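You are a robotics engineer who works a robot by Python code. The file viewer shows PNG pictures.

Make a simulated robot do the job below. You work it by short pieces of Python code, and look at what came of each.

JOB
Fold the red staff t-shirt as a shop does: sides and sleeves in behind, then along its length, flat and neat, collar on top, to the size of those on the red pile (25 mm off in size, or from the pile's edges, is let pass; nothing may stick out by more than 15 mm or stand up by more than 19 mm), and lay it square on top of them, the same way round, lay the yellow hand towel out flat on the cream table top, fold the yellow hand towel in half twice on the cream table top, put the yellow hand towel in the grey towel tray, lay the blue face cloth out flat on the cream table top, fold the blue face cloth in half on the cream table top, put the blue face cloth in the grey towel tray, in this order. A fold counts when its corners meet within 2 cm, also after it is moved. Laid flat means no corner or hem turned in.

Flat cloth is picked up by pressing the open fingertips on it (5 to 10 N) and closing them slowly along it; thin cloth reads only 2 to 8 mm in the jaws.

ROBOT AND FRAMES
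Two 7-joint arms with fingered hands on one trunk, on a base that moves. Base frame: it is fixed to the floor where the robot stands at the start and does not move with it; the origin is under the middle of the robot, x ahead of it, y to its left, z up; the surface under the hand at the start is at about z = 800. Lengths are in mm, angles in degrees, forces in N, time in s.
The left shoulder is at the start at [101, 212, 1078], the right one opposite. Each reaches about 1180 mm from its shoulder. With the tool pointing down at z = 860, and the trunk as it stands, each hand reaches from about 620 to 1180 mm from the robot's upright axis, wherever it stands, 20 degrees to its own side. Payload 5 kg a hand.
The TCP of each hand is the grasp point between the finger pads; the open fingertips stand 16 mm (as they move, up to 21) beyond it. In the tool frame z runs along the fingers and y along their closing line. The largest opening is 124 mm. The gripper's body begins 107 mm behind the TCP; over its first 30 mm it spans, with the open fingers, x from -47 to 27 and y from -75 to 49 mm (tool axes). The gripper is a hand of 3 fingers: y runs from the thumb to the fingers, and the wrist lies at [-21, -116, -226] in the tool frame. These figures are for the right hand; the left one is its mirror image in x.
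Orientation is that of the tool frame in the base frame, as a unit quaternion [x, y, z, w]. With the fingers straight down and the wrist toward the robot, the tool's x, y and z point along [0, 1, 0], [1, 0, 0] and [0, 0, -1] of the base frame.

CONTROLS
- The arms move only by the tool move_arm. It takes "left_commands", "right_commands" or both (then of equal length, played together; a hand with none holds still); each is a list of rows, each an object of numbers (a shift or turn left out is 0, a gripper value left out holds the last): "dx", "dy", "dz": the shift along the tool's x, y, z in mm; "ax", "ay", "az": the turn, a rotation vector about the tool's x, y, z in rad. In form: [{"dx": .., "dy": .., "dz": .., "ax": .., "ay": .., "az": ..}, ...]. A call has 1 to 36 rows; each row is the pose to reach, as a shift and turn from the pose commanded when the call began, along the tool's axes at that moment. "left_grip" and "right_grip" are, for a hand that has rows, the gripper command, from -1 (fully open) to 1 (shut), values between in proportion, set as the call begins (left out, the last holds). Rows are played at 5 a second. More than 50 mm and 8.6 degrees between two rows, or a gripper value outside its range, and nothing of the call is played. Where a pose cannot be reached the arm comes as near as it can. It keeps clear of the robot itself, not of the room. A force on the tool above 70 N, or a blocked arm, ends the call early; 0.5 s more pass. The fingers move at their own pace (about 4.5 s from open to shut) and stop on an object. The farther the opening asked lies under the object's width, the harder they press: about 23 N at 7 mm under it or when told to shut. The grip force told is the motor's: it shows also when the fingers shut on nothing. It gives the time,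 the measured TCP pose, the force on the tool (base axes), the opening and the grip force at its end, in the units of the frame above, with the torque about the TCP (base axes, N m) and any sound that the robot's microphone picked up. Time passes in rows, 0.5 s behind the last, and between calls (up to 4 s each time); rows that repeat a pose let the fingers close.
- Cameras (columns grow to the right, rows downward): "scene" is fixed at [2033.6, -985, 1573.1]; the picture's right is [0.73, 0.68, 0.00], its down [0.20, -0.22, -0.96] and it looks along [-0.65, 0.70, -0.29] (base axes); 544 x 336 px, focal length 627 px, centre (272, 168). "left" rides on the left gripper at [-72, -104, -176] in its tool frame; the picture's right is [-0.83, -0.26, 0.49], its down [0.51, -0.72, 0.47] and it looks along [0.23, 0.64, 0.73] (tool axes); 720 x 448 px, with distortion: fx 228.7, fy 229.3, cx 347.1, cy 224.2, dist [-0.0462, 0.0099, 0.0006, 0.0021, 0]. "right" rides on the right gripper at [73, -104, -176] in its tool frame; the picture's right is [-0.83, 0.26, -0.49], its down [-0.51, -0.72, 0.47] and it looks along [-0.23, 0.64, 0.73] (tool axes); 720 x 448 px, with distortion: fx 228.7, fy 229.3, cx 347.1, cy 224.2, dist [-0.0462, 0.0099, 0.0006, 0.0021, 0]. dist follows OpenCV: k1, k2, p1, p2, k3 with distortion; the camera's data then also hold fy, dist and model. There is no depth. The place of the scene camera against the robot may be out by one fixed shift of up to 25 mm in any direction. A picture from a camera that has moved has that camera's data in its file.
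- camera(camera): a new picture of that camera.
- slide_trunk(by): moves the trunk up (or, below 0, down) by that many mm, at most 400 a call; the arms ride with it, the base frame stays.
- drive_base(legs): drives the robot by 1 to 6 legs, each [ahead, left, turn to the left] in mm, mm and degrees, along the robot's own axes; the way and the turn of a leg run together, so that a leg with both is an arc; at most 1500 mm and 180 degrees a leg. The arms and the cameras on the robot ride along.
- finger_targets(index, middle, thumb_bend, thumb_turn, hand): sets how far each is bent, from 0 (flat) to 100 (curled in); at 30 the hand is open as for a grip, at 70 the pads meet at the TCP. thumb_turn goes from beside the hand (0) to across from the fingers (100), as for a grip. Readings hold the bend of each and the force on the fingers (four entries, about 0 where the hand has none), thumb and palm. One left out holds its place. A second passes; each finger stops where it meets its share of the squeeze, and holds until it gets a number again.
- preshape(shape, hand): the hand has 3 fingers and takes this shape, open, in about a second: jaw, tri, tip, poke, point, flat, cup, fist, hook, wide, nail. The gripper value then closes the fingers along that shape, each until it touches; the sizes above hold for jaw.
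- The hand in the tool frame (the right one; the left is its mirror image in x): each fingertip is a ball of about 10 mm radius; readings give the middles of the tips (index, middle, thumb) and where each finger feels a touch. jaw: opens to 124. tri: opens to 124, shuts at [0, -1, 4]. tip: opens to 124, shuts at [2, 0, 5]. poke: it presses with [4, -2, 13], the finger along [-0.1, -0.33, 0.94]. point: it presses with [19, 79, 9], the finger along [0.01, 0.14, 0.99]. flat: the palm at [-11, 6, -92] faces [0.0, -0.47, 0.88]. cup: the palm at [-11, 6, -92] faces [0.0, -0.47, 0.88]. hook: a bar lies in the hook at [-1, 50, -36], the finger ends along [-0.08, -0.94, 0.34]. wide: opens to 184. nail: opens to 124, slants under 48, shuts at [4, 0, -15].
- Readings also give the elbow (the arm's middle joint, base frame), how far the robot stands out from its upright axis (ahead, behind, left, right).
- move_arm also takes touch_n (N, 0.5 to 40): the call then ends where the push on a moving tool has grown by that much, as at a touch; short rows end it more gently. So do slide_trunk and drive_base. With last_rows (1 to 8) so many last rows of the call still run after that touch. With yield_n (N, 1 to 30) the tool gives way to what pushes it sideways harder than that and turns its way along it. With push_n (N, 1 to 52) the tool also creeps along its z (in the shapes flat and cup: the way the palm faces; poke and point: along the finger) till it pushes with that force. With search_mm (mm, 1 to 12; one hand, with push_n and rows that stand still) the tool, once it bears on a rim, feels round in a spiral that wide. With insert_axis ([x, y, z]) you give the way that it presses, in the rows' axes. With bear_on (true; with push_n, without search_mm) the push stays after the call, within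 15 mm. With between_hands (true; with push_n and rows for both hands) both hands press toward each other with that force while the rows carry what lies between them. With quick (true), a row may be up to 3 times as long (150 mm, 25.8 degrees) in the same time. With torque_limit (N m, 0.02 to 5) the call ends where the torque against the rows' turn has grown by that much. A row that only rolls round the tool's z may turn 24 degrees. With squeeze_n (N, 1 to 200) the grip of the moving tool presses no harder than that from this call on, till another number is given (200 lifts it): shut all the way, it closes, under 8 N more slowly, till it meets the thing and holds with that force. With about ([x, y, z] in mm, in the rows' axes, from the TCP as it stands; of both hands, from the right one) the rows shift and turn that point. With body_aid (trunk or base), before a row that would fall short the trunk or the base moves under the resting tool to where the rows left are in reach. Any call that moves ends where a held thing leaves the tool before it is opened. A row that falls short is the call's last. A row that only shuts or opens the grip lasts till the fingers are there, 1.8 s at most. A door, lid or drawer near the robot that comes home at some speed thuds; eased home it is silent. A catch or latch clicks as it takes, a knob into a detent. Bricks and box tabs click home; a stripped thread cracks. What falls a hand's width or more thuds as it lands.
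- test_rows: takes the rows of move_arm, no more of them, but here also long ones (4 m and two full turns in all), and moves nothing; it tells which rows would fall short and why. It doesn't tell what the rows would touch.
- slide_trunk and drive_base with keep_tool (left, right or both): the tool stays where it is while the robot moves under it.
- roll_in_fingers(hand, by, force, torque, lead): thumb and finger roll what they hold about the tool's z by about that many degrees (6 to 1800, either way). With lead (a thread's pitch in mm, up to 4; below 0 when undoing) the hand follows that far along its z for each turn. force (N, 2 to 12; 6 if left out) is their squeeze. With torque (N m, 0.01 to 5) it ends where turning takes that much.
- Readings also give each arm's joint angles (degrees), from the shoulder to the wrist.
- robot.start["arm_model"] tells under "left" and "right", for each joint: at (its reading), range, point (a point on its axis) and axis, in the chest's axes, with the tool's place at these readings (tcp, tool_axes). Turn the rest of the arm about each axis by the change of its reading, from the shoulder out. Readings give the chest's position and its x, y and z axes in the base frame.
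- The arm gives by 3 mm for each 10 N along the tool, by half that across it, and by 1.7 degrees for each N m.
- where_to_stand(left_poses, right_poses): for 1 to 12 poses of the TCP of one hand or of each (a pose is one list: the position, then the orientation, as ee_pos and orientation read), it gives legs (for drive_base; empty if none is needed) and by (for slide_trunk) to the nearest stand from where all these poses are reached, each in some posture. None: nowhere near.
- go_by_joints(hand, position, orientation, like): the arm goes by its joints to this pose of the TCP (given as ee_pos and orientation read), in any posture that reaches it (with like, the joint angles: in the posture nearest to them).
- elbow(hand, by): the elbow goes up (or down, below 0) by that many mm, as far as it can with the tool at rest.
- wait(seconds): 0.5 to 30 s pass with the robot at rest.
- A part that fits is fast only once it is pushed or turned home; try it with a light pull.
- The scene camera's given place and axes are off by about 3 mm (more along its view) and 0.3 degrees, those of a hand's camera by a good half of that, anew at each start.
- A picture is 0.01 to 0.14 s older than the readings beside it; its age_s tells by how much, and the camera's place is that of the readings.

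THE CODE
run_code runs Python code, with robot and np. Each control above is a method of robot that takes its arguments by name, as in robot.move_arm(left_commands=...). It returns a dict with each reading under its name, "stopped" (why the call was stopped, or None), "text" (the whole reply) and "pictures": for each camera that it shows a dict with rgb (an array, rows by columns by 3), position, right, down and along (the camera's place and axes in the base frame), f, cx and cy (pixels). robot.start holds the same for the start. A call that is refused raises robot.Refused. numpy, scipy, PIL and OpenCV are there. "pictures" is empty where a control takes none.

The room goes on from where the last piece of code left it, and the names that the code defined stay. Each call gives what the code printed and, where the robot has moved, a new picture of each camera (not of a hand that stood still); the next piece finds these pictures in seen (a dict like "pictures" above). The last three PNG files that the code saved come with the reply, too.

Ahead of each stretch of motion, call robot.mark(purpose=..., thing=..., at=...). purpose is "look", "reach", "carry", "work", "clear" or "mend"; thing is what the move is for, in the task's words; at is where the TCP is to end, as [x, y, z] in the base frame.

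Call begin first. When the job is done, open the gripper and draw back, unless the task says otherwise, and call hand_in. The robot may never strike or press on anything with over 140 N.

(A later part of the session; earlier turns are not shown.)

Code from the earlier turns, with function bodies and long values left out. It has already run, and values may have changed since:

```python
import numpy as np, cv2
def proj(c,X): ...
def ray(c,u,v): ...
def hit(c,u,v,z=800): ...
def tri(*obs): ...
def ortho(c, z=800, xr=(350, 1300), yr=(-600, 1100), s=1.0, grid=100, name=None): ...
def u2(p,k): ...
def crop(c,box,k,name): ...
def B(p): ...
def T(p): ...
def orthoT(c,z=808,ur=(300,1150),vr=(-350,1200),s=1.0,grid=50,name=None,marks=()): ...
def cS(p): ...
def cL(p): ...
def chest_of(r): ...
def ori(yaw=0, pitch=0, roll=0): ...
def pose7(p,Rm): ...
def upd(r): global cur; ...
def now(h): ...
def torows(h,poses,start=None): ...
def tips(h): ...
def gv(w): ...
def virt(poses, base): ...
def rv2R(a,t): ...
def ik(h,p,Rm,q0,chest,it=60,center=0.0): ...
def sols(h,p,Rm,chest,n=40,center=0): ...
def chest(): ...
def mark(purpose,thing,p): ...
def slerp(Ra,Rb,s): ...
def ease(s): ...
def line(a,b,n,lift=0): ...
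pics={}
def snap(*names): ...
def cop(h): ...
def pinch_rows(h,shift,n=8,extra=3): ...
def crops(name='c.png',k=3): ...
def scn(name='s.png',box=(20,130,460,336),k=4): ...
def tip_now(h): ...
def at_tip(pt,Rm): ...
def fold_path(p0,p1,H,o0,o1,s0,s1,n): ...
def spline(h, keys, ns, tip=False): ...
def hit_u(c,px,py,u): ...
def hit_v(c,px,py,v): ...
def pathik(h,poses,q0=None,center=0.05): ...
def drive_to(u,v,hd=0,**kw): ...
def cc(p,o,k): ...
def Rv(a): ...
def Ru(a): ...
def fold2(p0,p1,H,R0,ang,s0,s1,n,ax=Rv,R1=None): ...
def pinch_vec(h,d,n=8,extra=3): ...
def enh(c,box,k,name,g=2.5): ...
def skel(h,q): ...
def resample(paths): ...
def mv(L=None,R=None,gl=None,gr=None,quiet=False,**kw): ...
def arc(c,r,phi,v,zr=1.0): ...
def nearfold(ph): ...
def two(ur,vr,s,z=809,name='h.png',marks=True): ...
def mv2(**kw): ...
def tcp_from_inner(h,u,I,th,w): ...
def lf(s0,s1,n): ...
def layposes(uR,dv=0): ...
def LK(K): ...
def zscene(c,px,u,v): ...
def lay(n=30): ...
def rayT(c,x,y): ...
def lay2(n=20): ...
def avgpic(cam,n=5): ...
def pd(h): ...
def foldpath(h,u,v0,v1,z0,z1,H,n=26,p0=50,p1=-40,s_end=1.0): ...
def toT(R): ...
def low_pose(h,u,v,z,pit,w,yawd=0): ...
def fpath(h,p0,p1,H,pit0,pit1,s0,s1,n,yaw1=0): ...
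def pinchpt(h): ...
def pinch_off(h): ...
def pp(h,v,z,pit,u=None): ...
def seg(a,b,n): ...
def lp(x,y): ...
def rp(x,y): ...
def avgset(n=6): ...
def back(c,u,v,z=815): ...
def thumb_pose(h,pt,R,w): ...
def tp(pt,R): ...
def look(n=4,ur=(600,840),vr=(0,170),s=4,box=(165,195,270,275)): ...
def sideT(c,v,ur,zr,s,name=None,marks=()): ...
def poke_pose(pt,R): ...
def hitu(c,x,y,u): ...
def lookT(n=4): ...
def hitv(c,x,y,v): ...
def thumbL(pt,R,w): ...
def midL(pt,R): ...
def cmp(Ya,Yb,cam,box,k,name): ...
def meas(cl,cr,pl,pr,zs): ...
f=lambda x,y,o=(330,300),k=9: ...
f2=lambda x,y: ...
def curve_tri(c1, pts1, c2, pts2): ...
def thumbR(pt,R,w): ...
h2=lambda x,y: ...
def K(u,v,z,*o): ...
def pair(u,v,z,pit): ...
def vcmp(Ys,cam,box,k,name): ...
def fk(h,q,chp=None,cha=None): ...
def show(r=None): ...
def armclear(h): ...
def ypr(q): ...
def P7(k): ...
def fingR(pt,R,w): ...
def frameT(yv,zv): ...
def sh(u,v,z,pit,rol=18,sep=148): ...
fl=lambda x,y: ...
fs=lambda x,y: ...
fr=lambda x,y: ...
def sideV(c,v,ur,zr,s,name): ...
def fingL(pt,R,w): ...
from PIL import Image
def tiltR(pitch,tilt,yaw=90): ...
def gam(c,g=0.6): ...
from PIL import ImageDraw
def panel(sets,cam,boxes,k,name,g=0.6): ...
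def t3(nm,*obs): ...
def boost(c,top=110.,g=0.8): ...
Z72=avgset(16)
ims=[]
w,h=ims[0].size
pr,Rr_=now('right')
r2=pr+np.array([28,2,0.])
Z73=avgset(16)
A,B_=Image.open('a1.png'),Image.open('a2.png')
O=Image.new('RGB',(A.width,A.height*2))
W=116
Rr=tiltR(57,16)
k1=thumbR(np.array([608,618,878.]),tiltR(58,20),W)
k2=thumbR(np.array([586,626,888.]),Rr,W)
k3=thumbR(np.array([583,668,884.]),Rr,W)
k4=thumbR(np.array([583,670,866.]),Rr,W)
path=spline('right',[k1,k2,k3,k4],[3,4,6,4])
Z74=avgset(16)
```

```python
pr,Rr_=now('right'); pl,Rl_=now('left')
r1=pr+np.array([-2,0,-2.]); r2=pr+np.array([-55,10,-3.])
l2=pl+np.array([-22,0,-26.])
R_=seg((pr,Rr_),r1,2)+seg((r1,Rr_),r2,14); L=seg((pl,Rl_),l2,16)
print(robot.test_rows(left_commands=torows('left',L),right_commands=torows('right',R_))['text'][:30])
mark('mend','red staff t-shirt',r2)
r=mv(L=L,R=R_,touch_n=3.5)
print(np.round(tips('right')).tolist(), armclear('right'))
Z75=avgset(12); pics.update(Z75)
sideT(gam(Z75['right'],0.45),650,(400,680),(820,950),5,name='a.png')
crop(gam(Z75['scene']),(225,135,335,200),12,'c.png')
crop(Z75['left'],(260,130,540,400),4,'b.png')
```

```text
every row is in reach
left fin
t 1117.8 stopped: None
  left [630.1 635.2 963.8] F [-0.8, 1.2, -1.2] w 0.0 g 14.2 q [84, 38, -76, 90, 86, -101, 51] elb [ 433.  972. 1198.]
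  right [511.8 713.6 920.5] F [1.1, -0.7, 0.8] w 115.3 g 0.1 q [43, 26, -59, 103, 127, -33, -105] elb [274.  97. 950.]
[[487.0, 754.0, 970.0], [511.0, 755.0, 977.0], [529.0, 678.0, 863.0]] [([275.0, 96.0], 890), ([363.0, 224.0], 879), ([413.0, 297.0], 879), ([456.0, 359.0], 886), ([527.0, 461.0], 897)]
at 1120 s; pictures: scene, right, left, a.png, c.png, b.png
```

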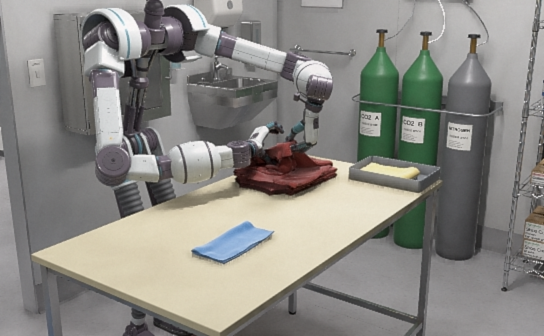

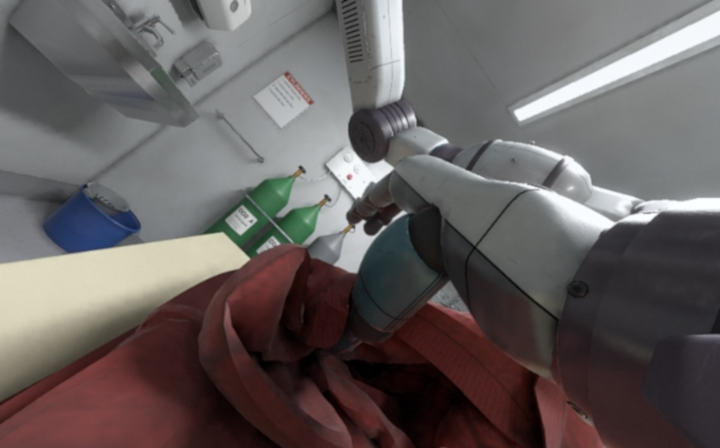

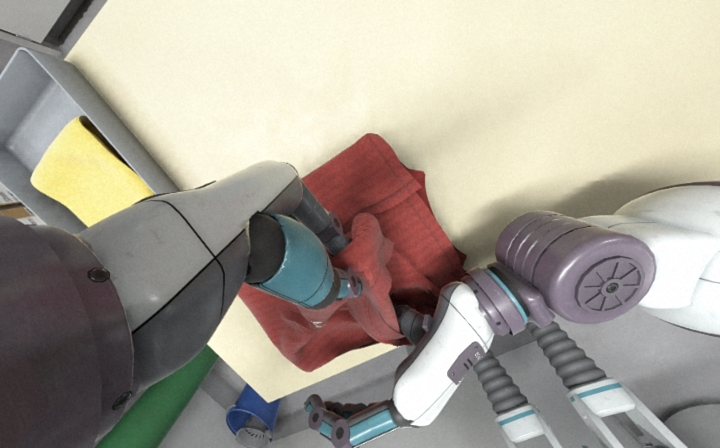

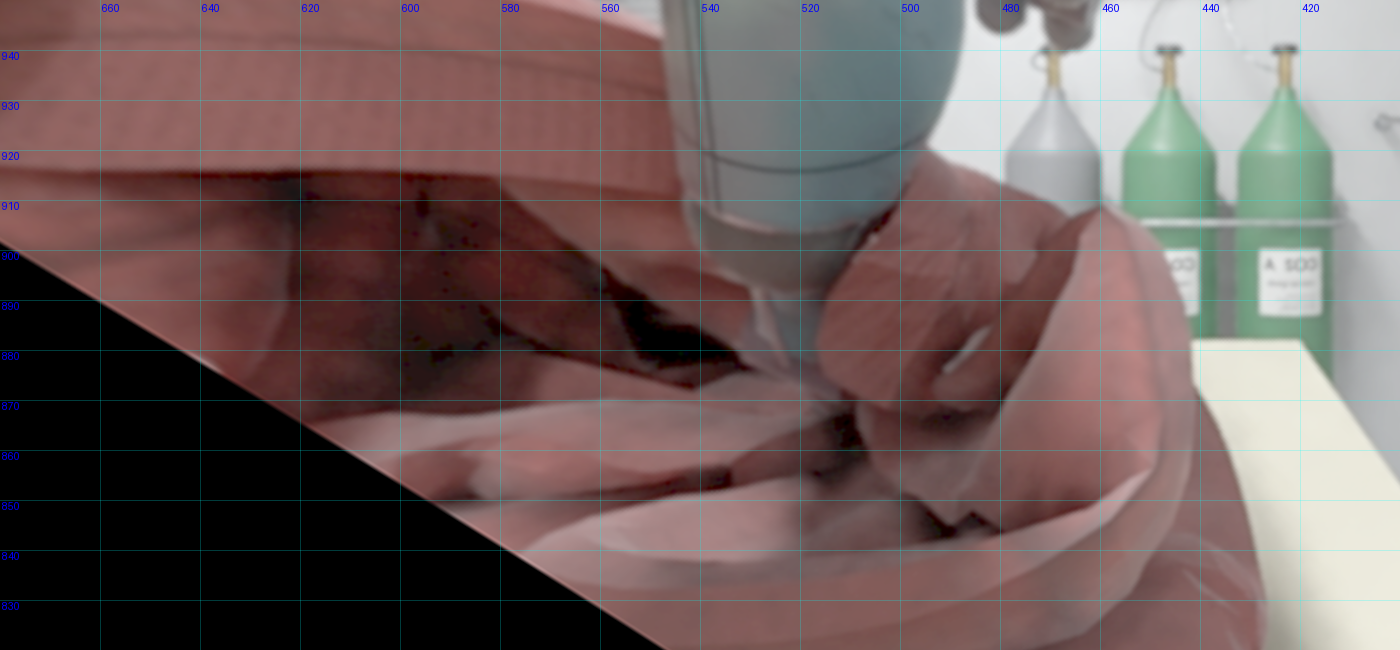

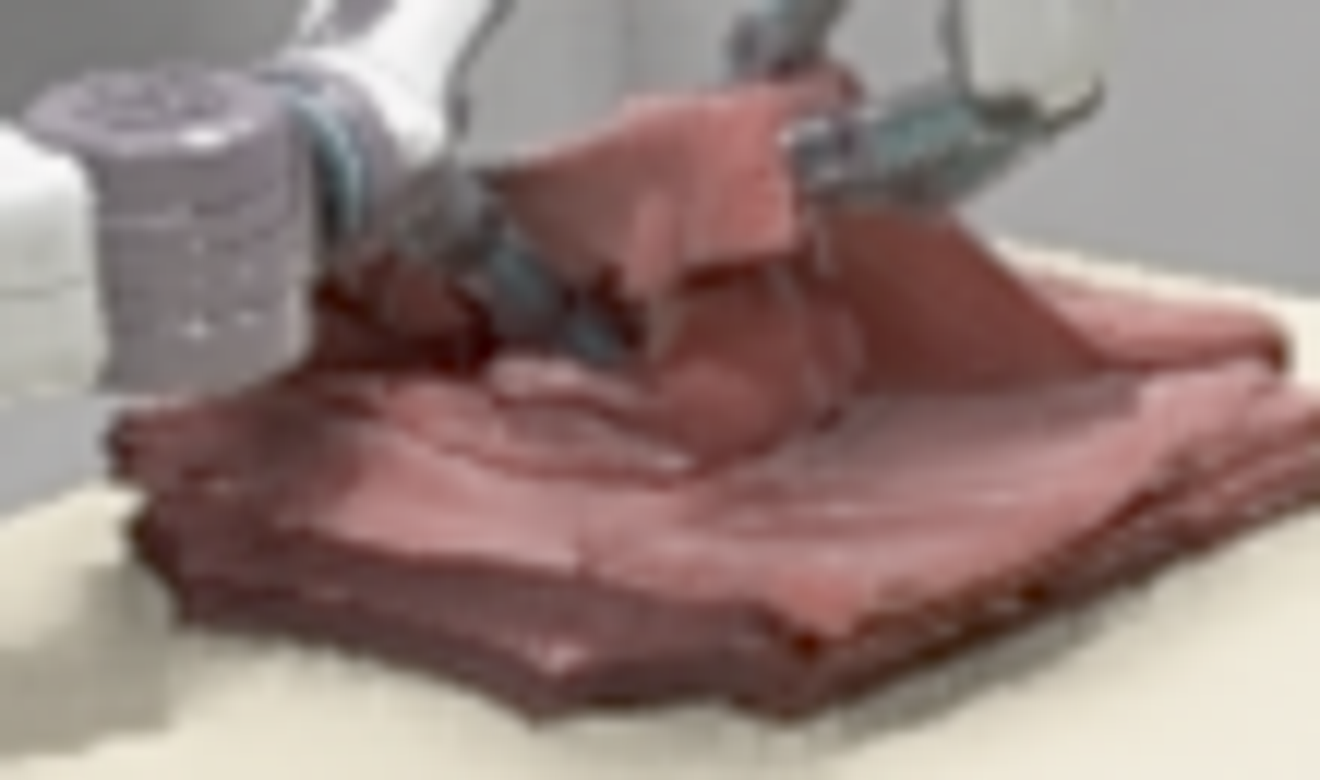

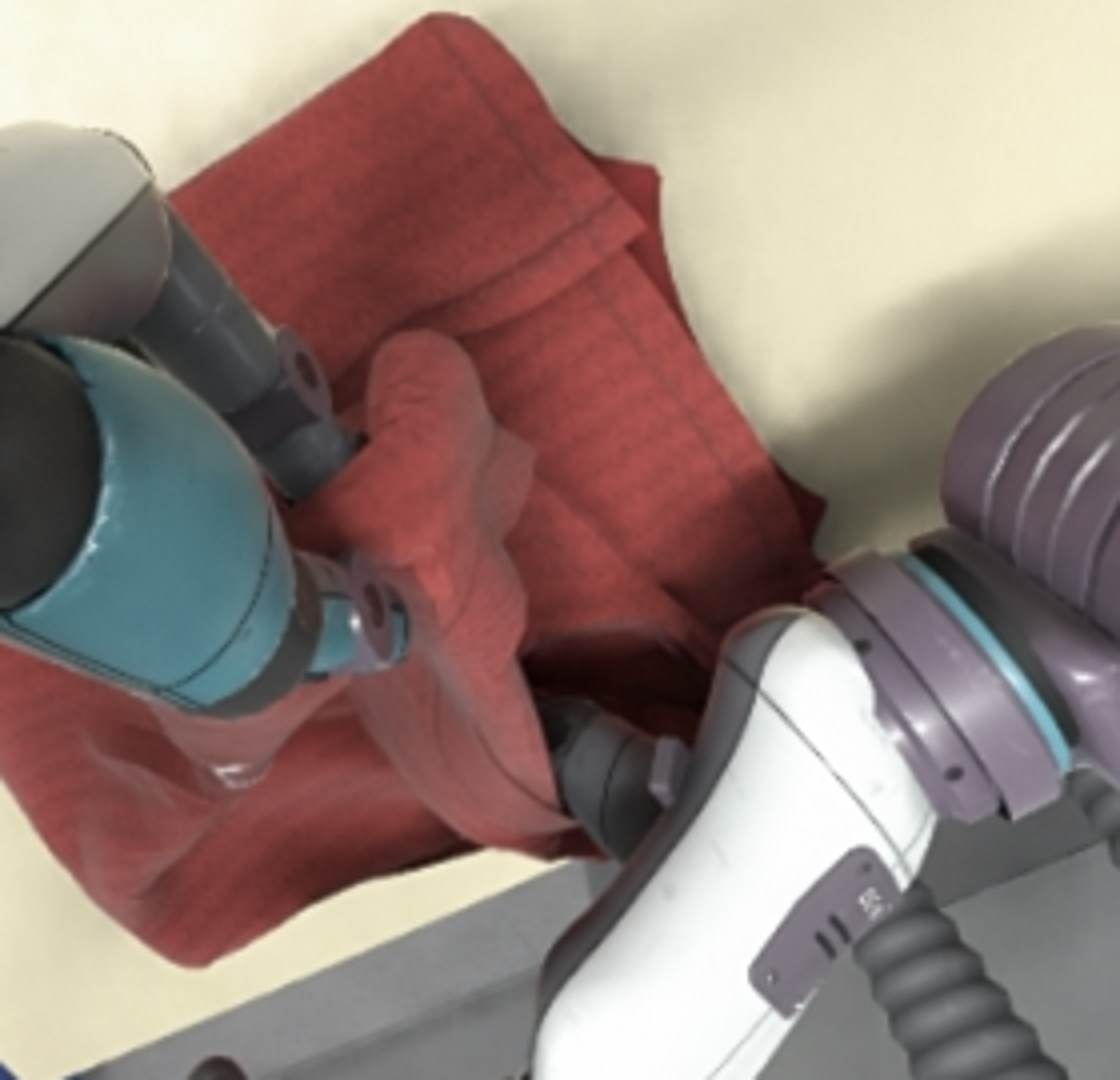

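```python
pr,Rr_=now('right'); pl,Rl_=now('left')
k1=(pr+np.array([0,-2,22.]),Rr_); k2=(pr+np.array([-4,-60,24.]),Rr_); k3=(pr+np.array([-8,-125,18.]),Rr_)
R_=spline('right',[k1,k2,k3],[4,7,8])
l2=np.array([664,630,930.])
L=[(pl,Rl_)]*5+seg((pl,Rl_),l2,14)
print(robot.test_rows(left_commands=torows('left',L),right_commands=torows('right',R_))['text'][:30])
mark('mend','red staff t-shirt',k3[0])
r=mv(L=L,R=R_)
print(np.round(tips('right')).tolist(), armclear('right'))
Z76=avgset(10); pics.update(Z76)
sideT(gam(Z76['right'],0.5),570,(390,700),(810,950),4.5,name='a.png')
crop(gam(Z76['scene']),(225,135,345,200),11,'c.png')
crop(Z76['left'],(220,130,540,448),3,'b.png')
```

```text
every row is in reach
left fin
t 1128.1 stopped: None
  left [664.  629.8 930. ] F [-0.1, 1.0, -1.4] w 0.0 g 13.9 q [84, 34, -77, 82, 84, -99, 47] elb [ 448.  944. 1187.]
  right [502.9 588.3 938.1] F [0.3, -0.6, 0.0] w 114.6 g 0.1 q [37, 39, -51, 110, 134, -40, -107] elb [222.   5. 980.]
[[478.0, 629.0, 988.0], [502.0, 630.0, 995.0], [520.0, 553.0, 881.0]] [([223.0, 6.0], 920), ([326.0, 121.0], 904), ([385.0, 187.0], 902), ([435.0, 244.0], 907), ([518.0, 336.0], 914)]
at 1130 s; pictures: scene, right, left, a.png, c.png, b.png
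```

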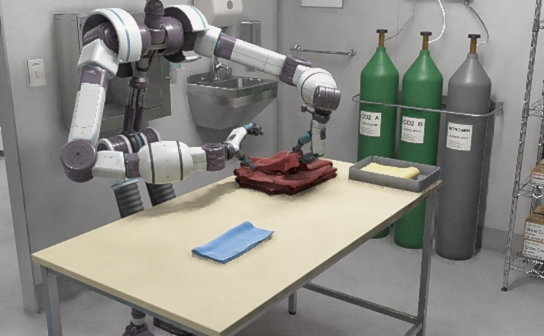

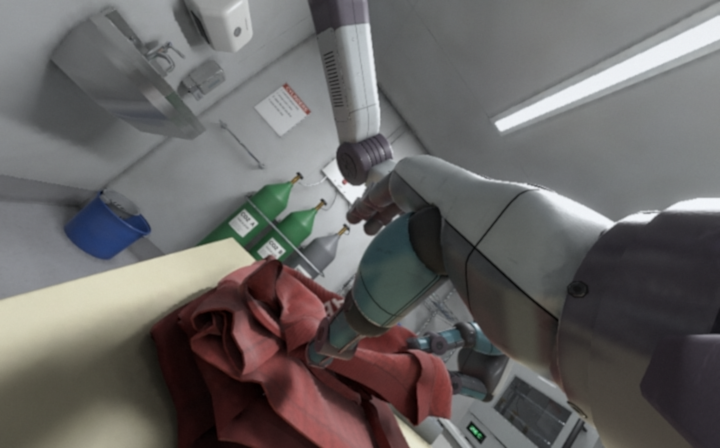

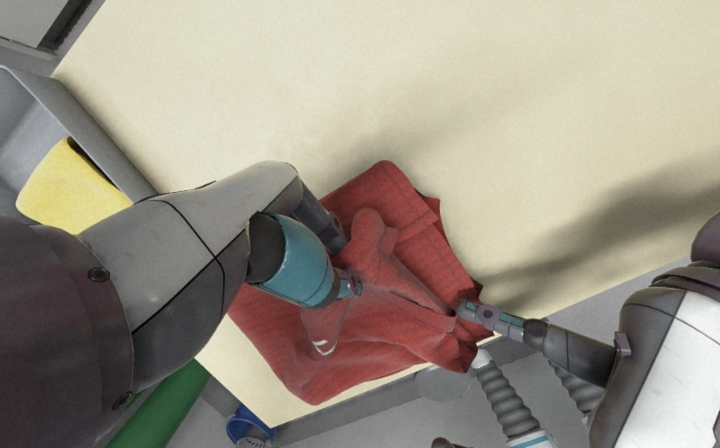

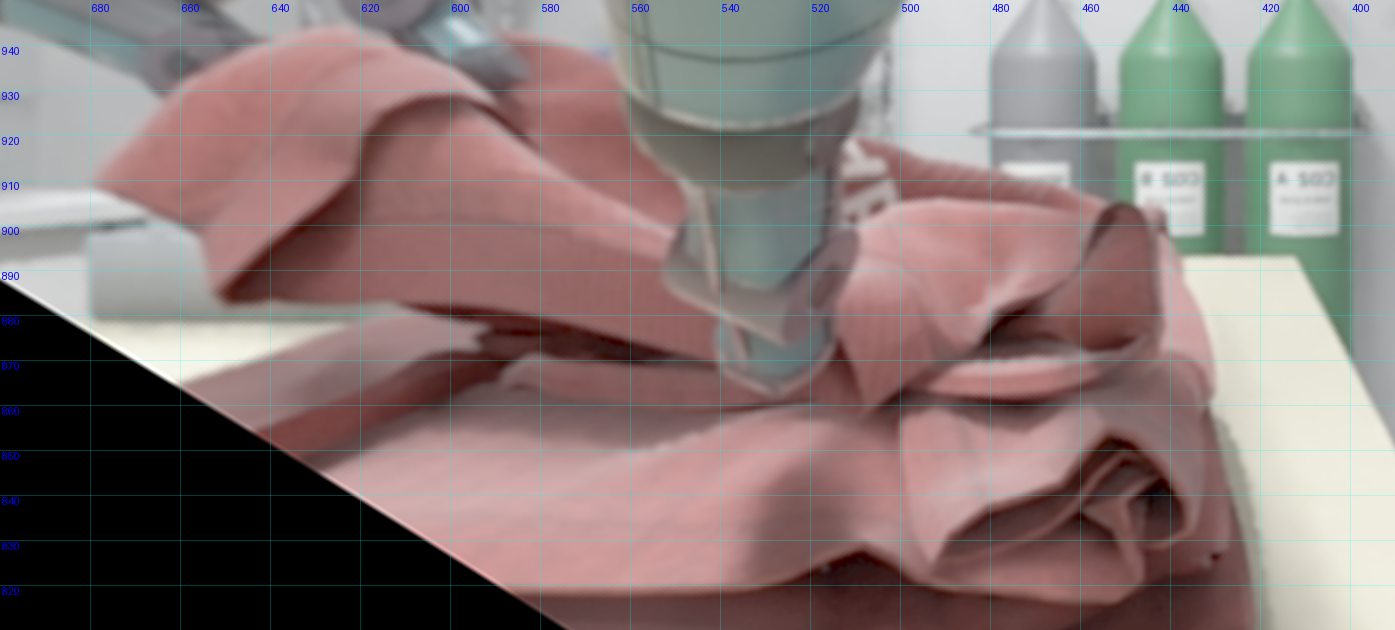

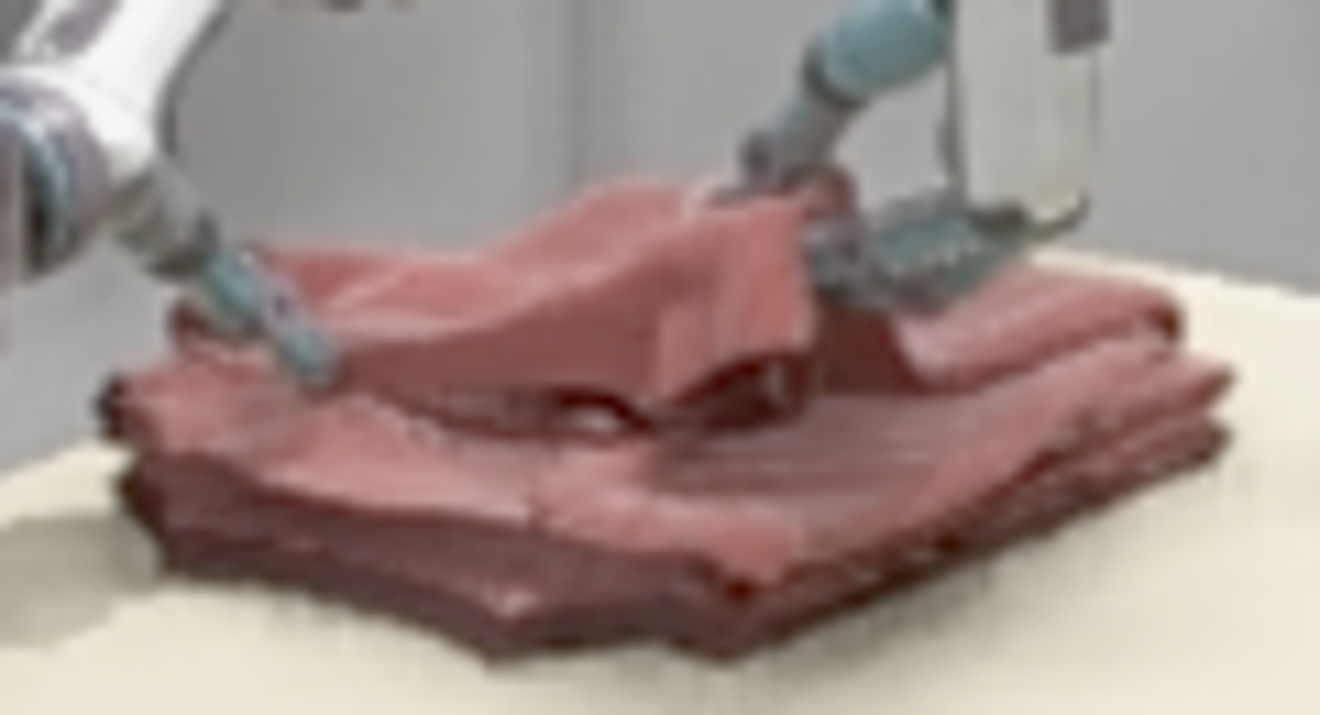

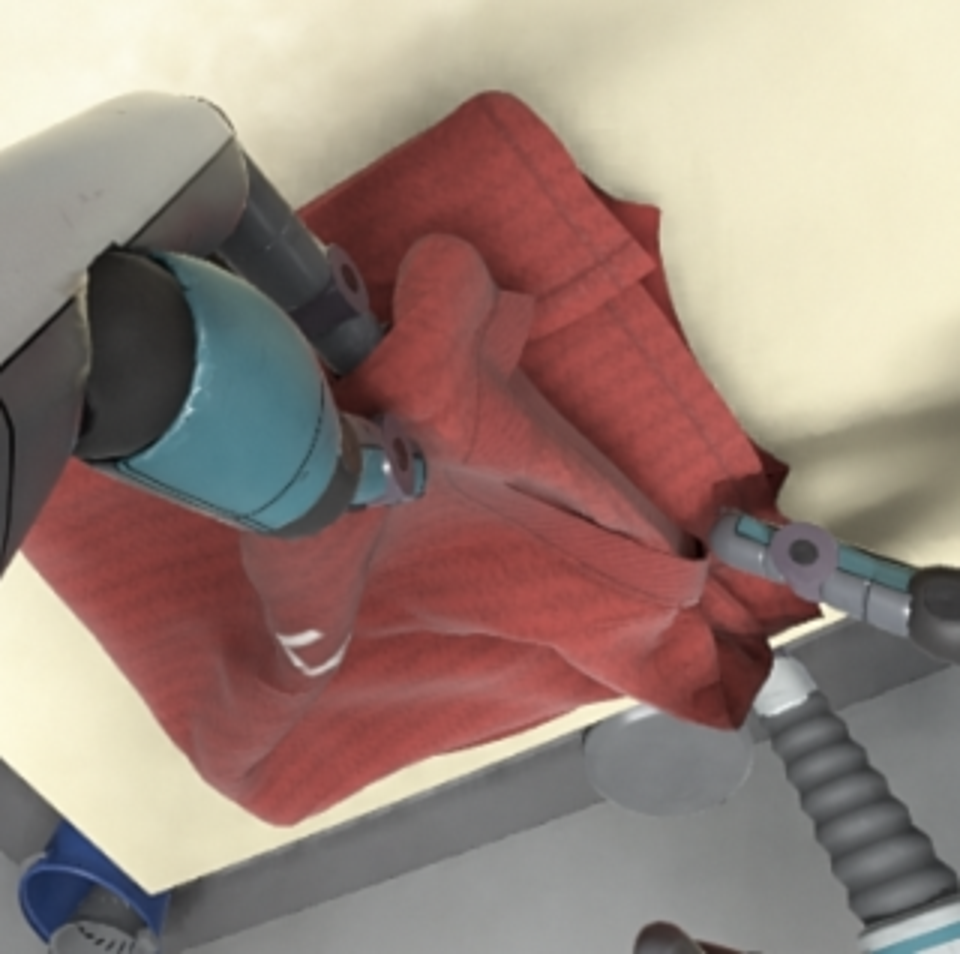

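```python
Rr=tiltR(48,0); W=44
a=thumbR(np.array([505,505,892.]),tiltR(54,8),80); b=thumbR(np.array([488,490,890.]),Rr,W)
path=spline('right',[a,b],[6,7])
print(robot.test_rows(right_commands=torows('right',path))['text'][:30])
mark('mend','red staff t-shirt',b[0])
r=mv(R=path,gr=gv(W))
print(np.round(tips('right')).tolist(), armclear('right'))
Z77=avgset(10); pics.update(Z77)
print(np.round(T(Z77['right']['position'])),np.round(T(Z77['left']['position'])))
sideT(gam(Z77['right'],0.55),580,(390,620),(810,950),6,name='a.png')
orthoT(gam(Z77['left'],0.7),z=875,ur=(390,760),vr=(480,900),s=3,grid=20,name='b.png')
crop(gam(Z77['scene']),(225,135,345,200),11,'c.png')
```

```text
every row is in reach
right fi
t 1133.6 stopped: None
  left [663.9 630.  930.4] F [-0.4, 0.9, -0.9] w 0.0 g 14.1 q [84, 34, -77, 82, 84, -99, 47] elb [ 448.  944. 1187.]
  right [488.1 509.4 917. ] F [0.4, -0.1, 0.7] w 44.6 g 0.0 q [40, 49, -55, 112, 136, -39, -91] elb [ 215.  -62. 1040.]
[[479.0, 535.0, 937.0], [503.0, 533.0, 939.0], [488.0, 489.0, 889.0]] [([215.0, -62.0], 980), ([318.0, 52.0], 947), ([377.0, 117.0], 935), ([427.0, 173.0], 932), ([510.0, 264.0], 925)]
[416. 309. 957.] [ 746.  558. 1118.]
at 1134 s; pictures: scene, right, a.png, b.png, c.png
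```

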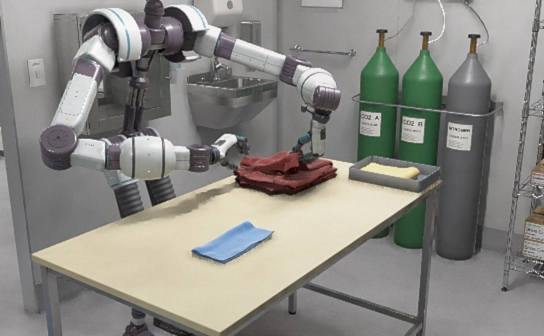

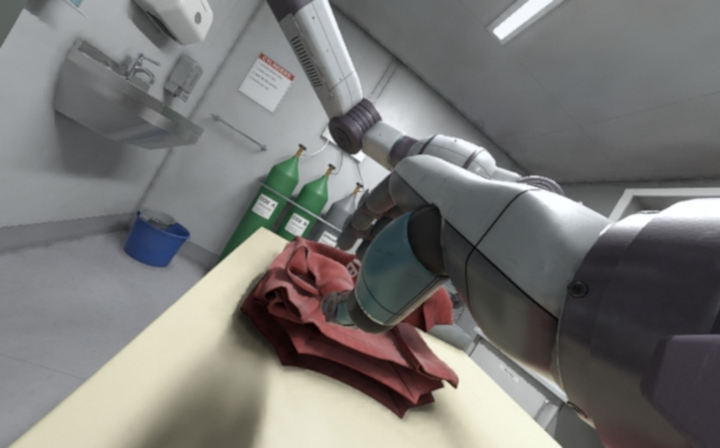

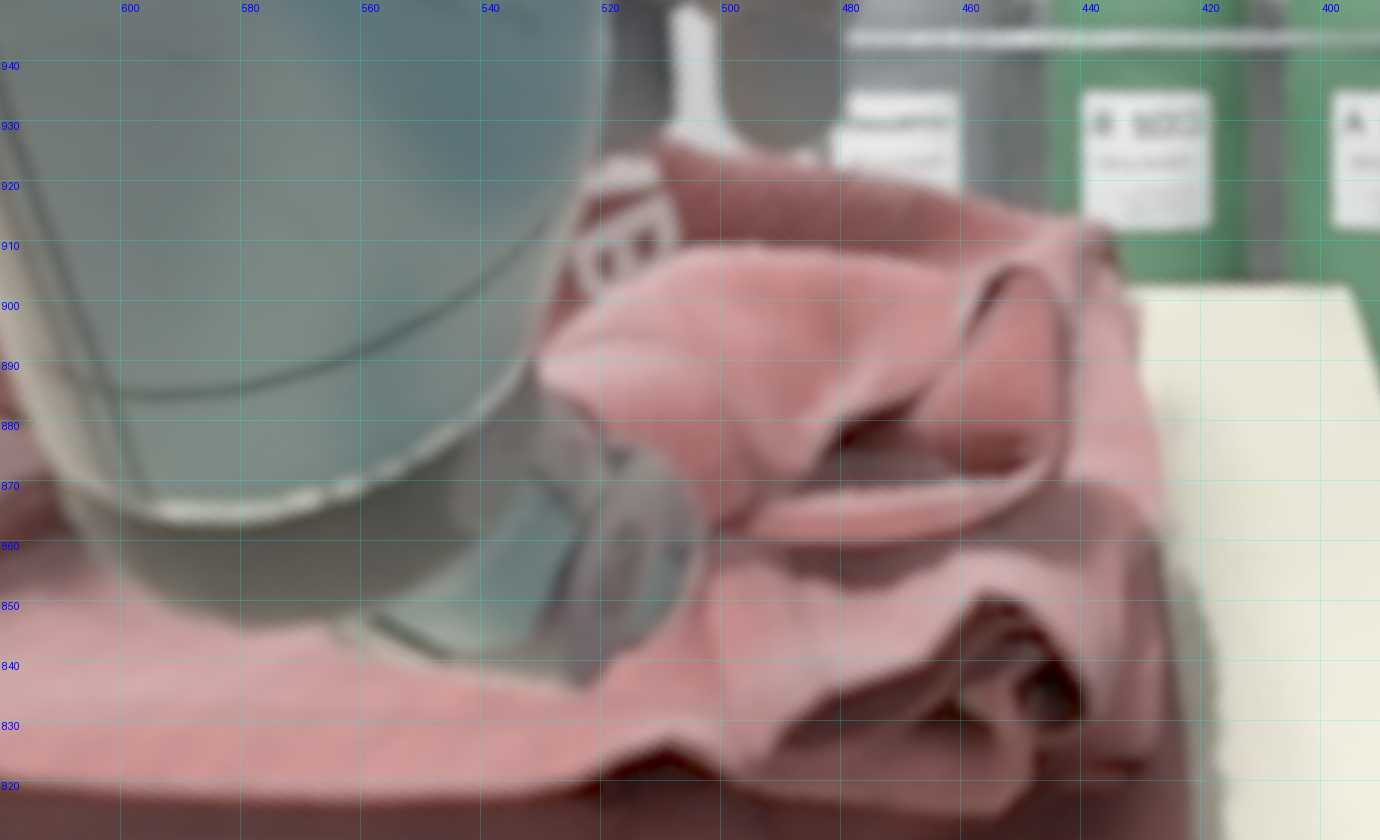

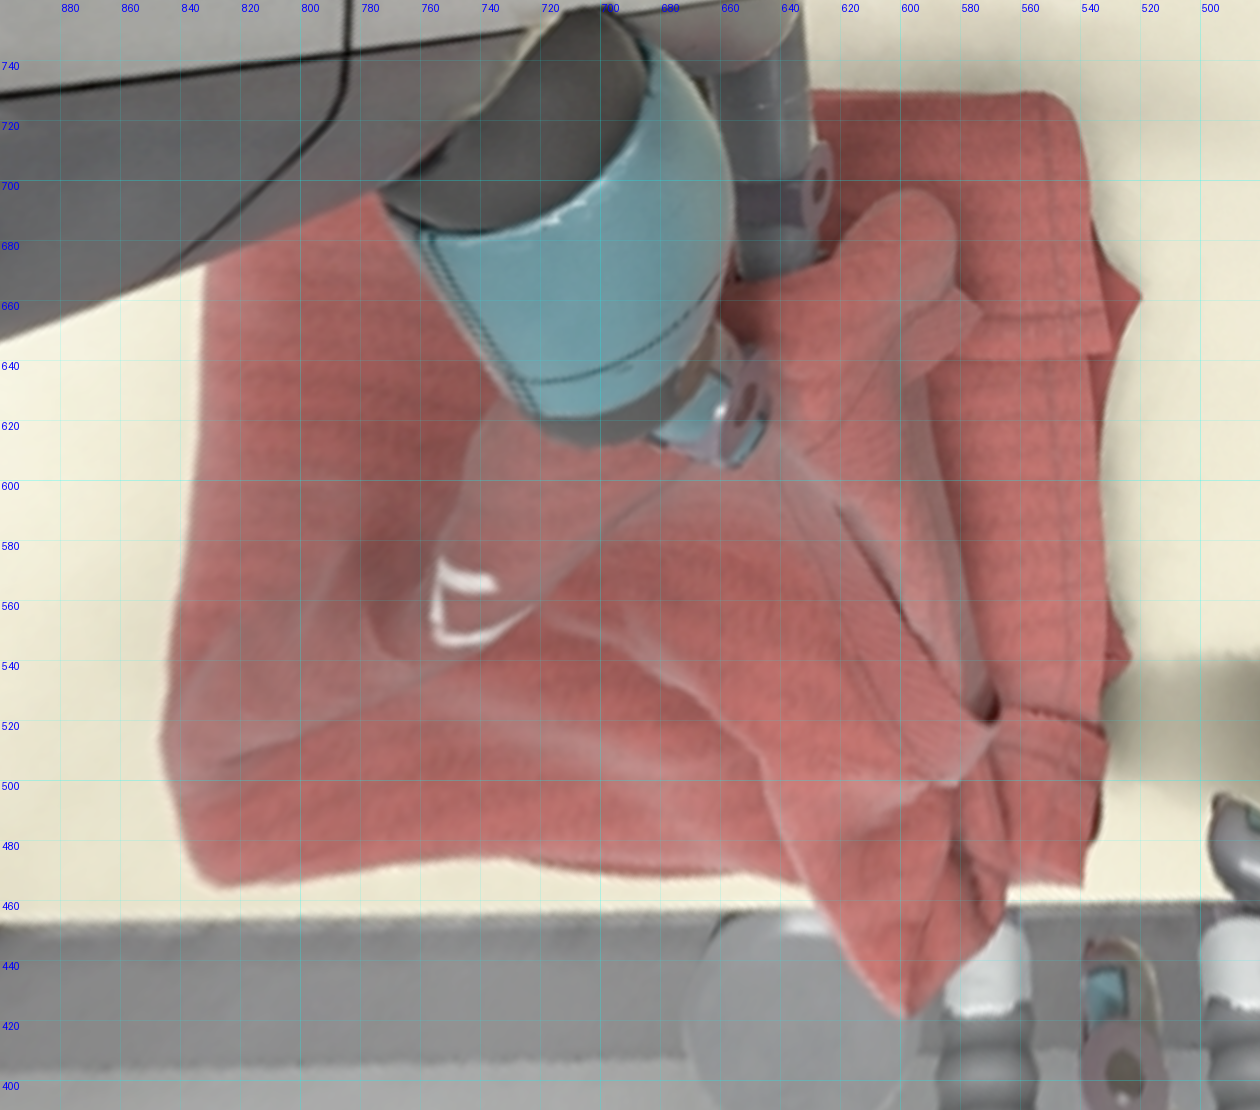

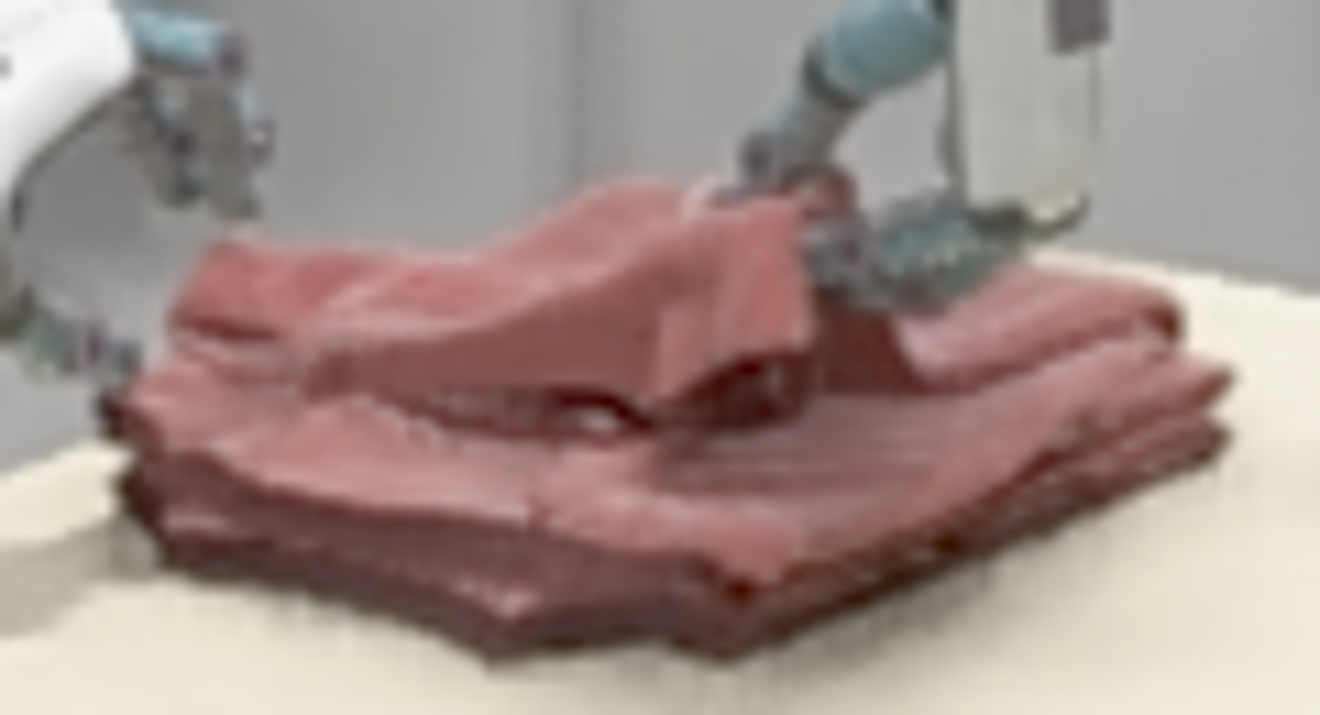

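```python
Rr=tiltR(42,0); W=44
a=thumbR(np.array([462,520,897.]),Rr,W); b=thumbR(np.array([452,547,886.]),Rr,W); c_=thumbR(np.array([450,547,850.]),Rr,W)
path=spline('right',[a,b],[4,4])
print(robot.test_rows(right_commands=torows('right',path+seg(b,c_[0],4)))['text'][:30])
mark('mend','red staff t-shirt',c_[0])
mv2(R=path)
r=mv(R=seg(b,c_[0],12),touch_n=4)
print(np.round(tips('right')).tolist(), armclear('right'))
Z78=avgset(8); pics.update(Z78)
sideT(gam(Z78['right'],0.55),545,(390,560),(810,930),7,name='a.png')
orthoT(gam(Z78['left'],0.7),z=860,ur=(390,600),vr=(480,700),s=4,grid=20,name='b.png')
```

```text
every row is in reach
right fi
t 1135.8 stopped: None
  left [663.9 630.  930. ] F [-0.3, 0.9, -1.3] w 0.0 g 14.3 q [84, 34, -77, 82, 84, -99, 47] elb [ 448.  944. 1187.]
  right [452.3 568.4 911.1] F [0.3, -0.7, 0.7] w 44.6 g 0.1 q [49, 48, -68, 118, 121, -27, -77] elb [ 258.  -52. 1055.]
t 1138.6 stopped: stopped in row 11 (right hand): the force on the tool changed by as much as was asked; the commanded pose now lies on the row's line, as far along as the tool got
  left [663.7 630.  930.4] F [-0.2, 0.9, -1.1] w 0.0 g 13.8 q [84, 34, -77, 82, 84, -99, 47] elb [ 448.  944. 1187.]
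  right [450.7 567.2 881.5] F [0.1, -0.8, 3.9] w 43.1 g 0.1 q [46, 47, -67, 116, 120, -27, -79] elb [ 247.  -46. 1041.]
!! stopped in row 11 (right hand): the force on the tool changed by as much as was asked; the commanded pose now lies on the row's line, as far along as the tool got []
[[442.0, 595.0, 898.0], [465.0, 593.0, 900.0], [451.0, 546.0, 859.0]] [([247.0, -46.0], 981), ([325.0, 86.0], 946), ([369.0, 161.0], 932), ([407.0, 225.0], 928), ([470.0, 331.0], 919)]
at 1139 s; pictures: scene, right, a.png, b.png
```

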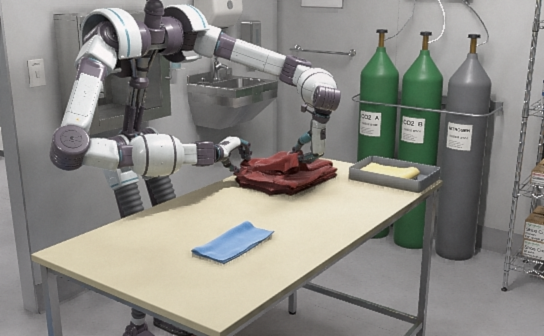

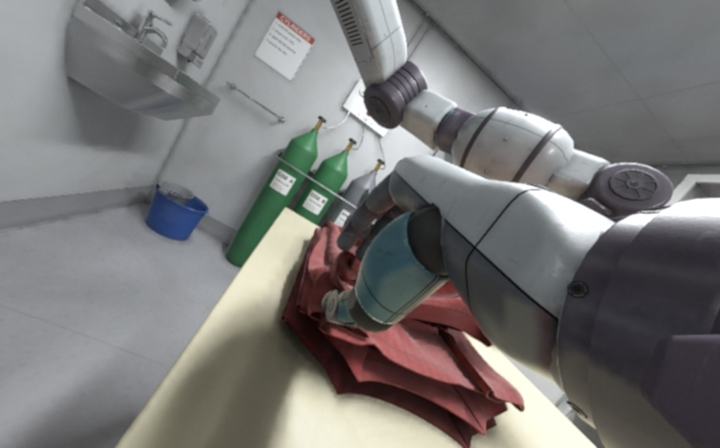

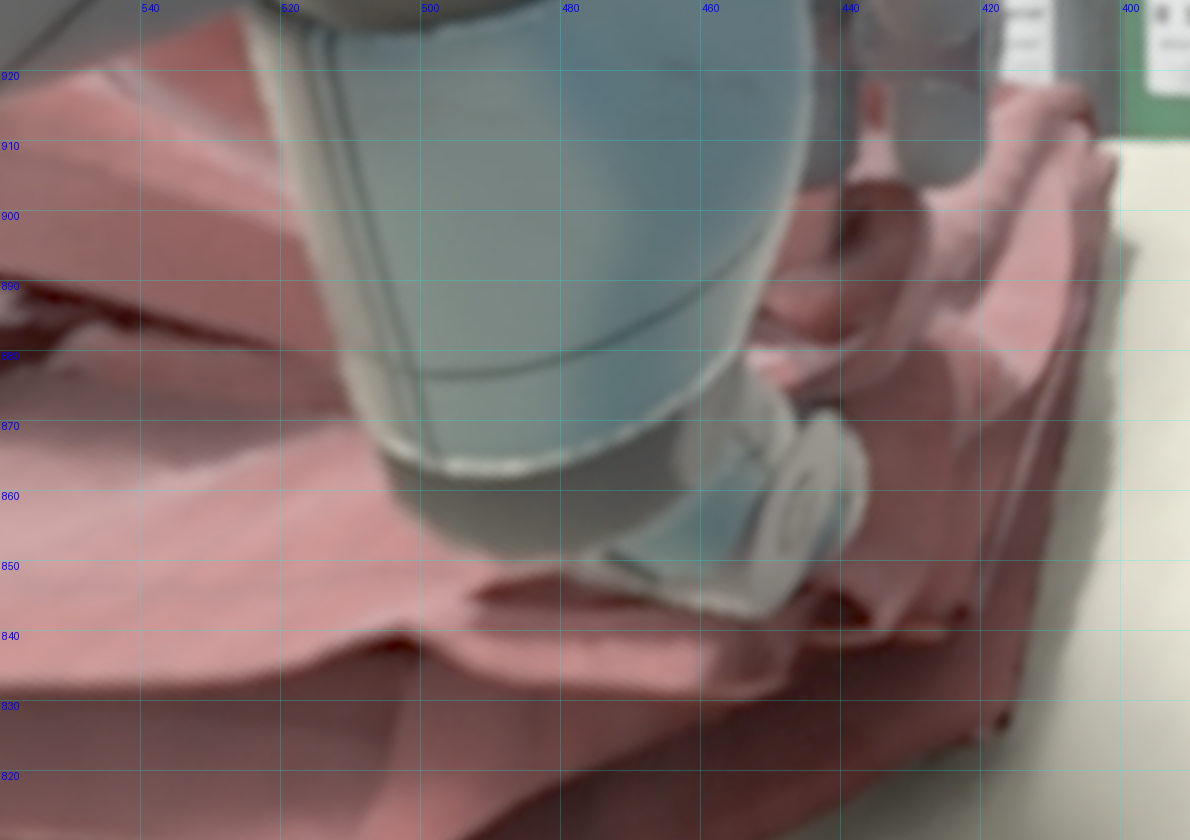

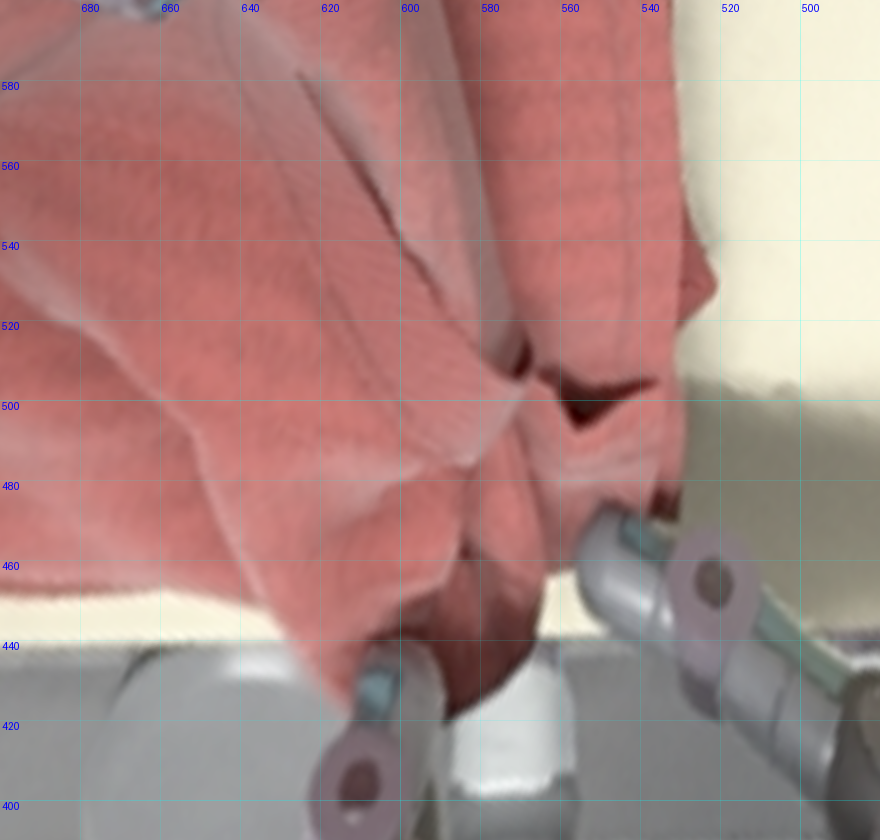

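```python
W=44
a=thumbR(np.array([452,546,863.]),tiltR(50,0),W); b=thumbR(np.array([455,572,863.]),tiltR(52,0),W)
path=spline('right',[a],[4])+seg(a,b[0],6)
print(robot.test_rows(right_commands=torows('right',path))['text'][:30])
mark('mend','red staff t-shirt',b[0])
r=mv(R=path)
print(np.round(tips('right')).tolist(), armclear('right'))
Z79=avgset(8); pics.update(Z79)
sideT(gam(Z79['right'],0.55),575,(390,560),(810,930),7,name='a.png')
orthoT(gam(Z79['left'],0.7),z=870,ur=(390,600),vr=(480,700),s=4,grid=20,name='b.png')
```

```text
every row is in reach
right fi
t 1141.1 stopped: None
  left [663.9 629.9 930.5] F [-0.4, 1.0, -1.0] w 0.0 g 14.3 q [84, 34, -77, 82, 84, -99, 47] elb [ 448.  944. 1187.]
  right [454.9 589.4 891.5] F [0.1, -0.8, 0.8] w 44.8 g 0.1 q [38, 42, -59, 112, 130, -33, -92] elb [220. -16. 997.]
[[445.0, 614.0, 913.0], [469.0, 613.0, 914.0], [455.0, 572.0, 865.0]] [([220.0, -16.0], 937), ([310.0, 109.0], 907), ([361.0, 180.0], 897), ([405.0, 241.0], 896), ([477.0, 341.0], 892)]
at 1141 s; pictures: scene, right, a.png, b.png
```

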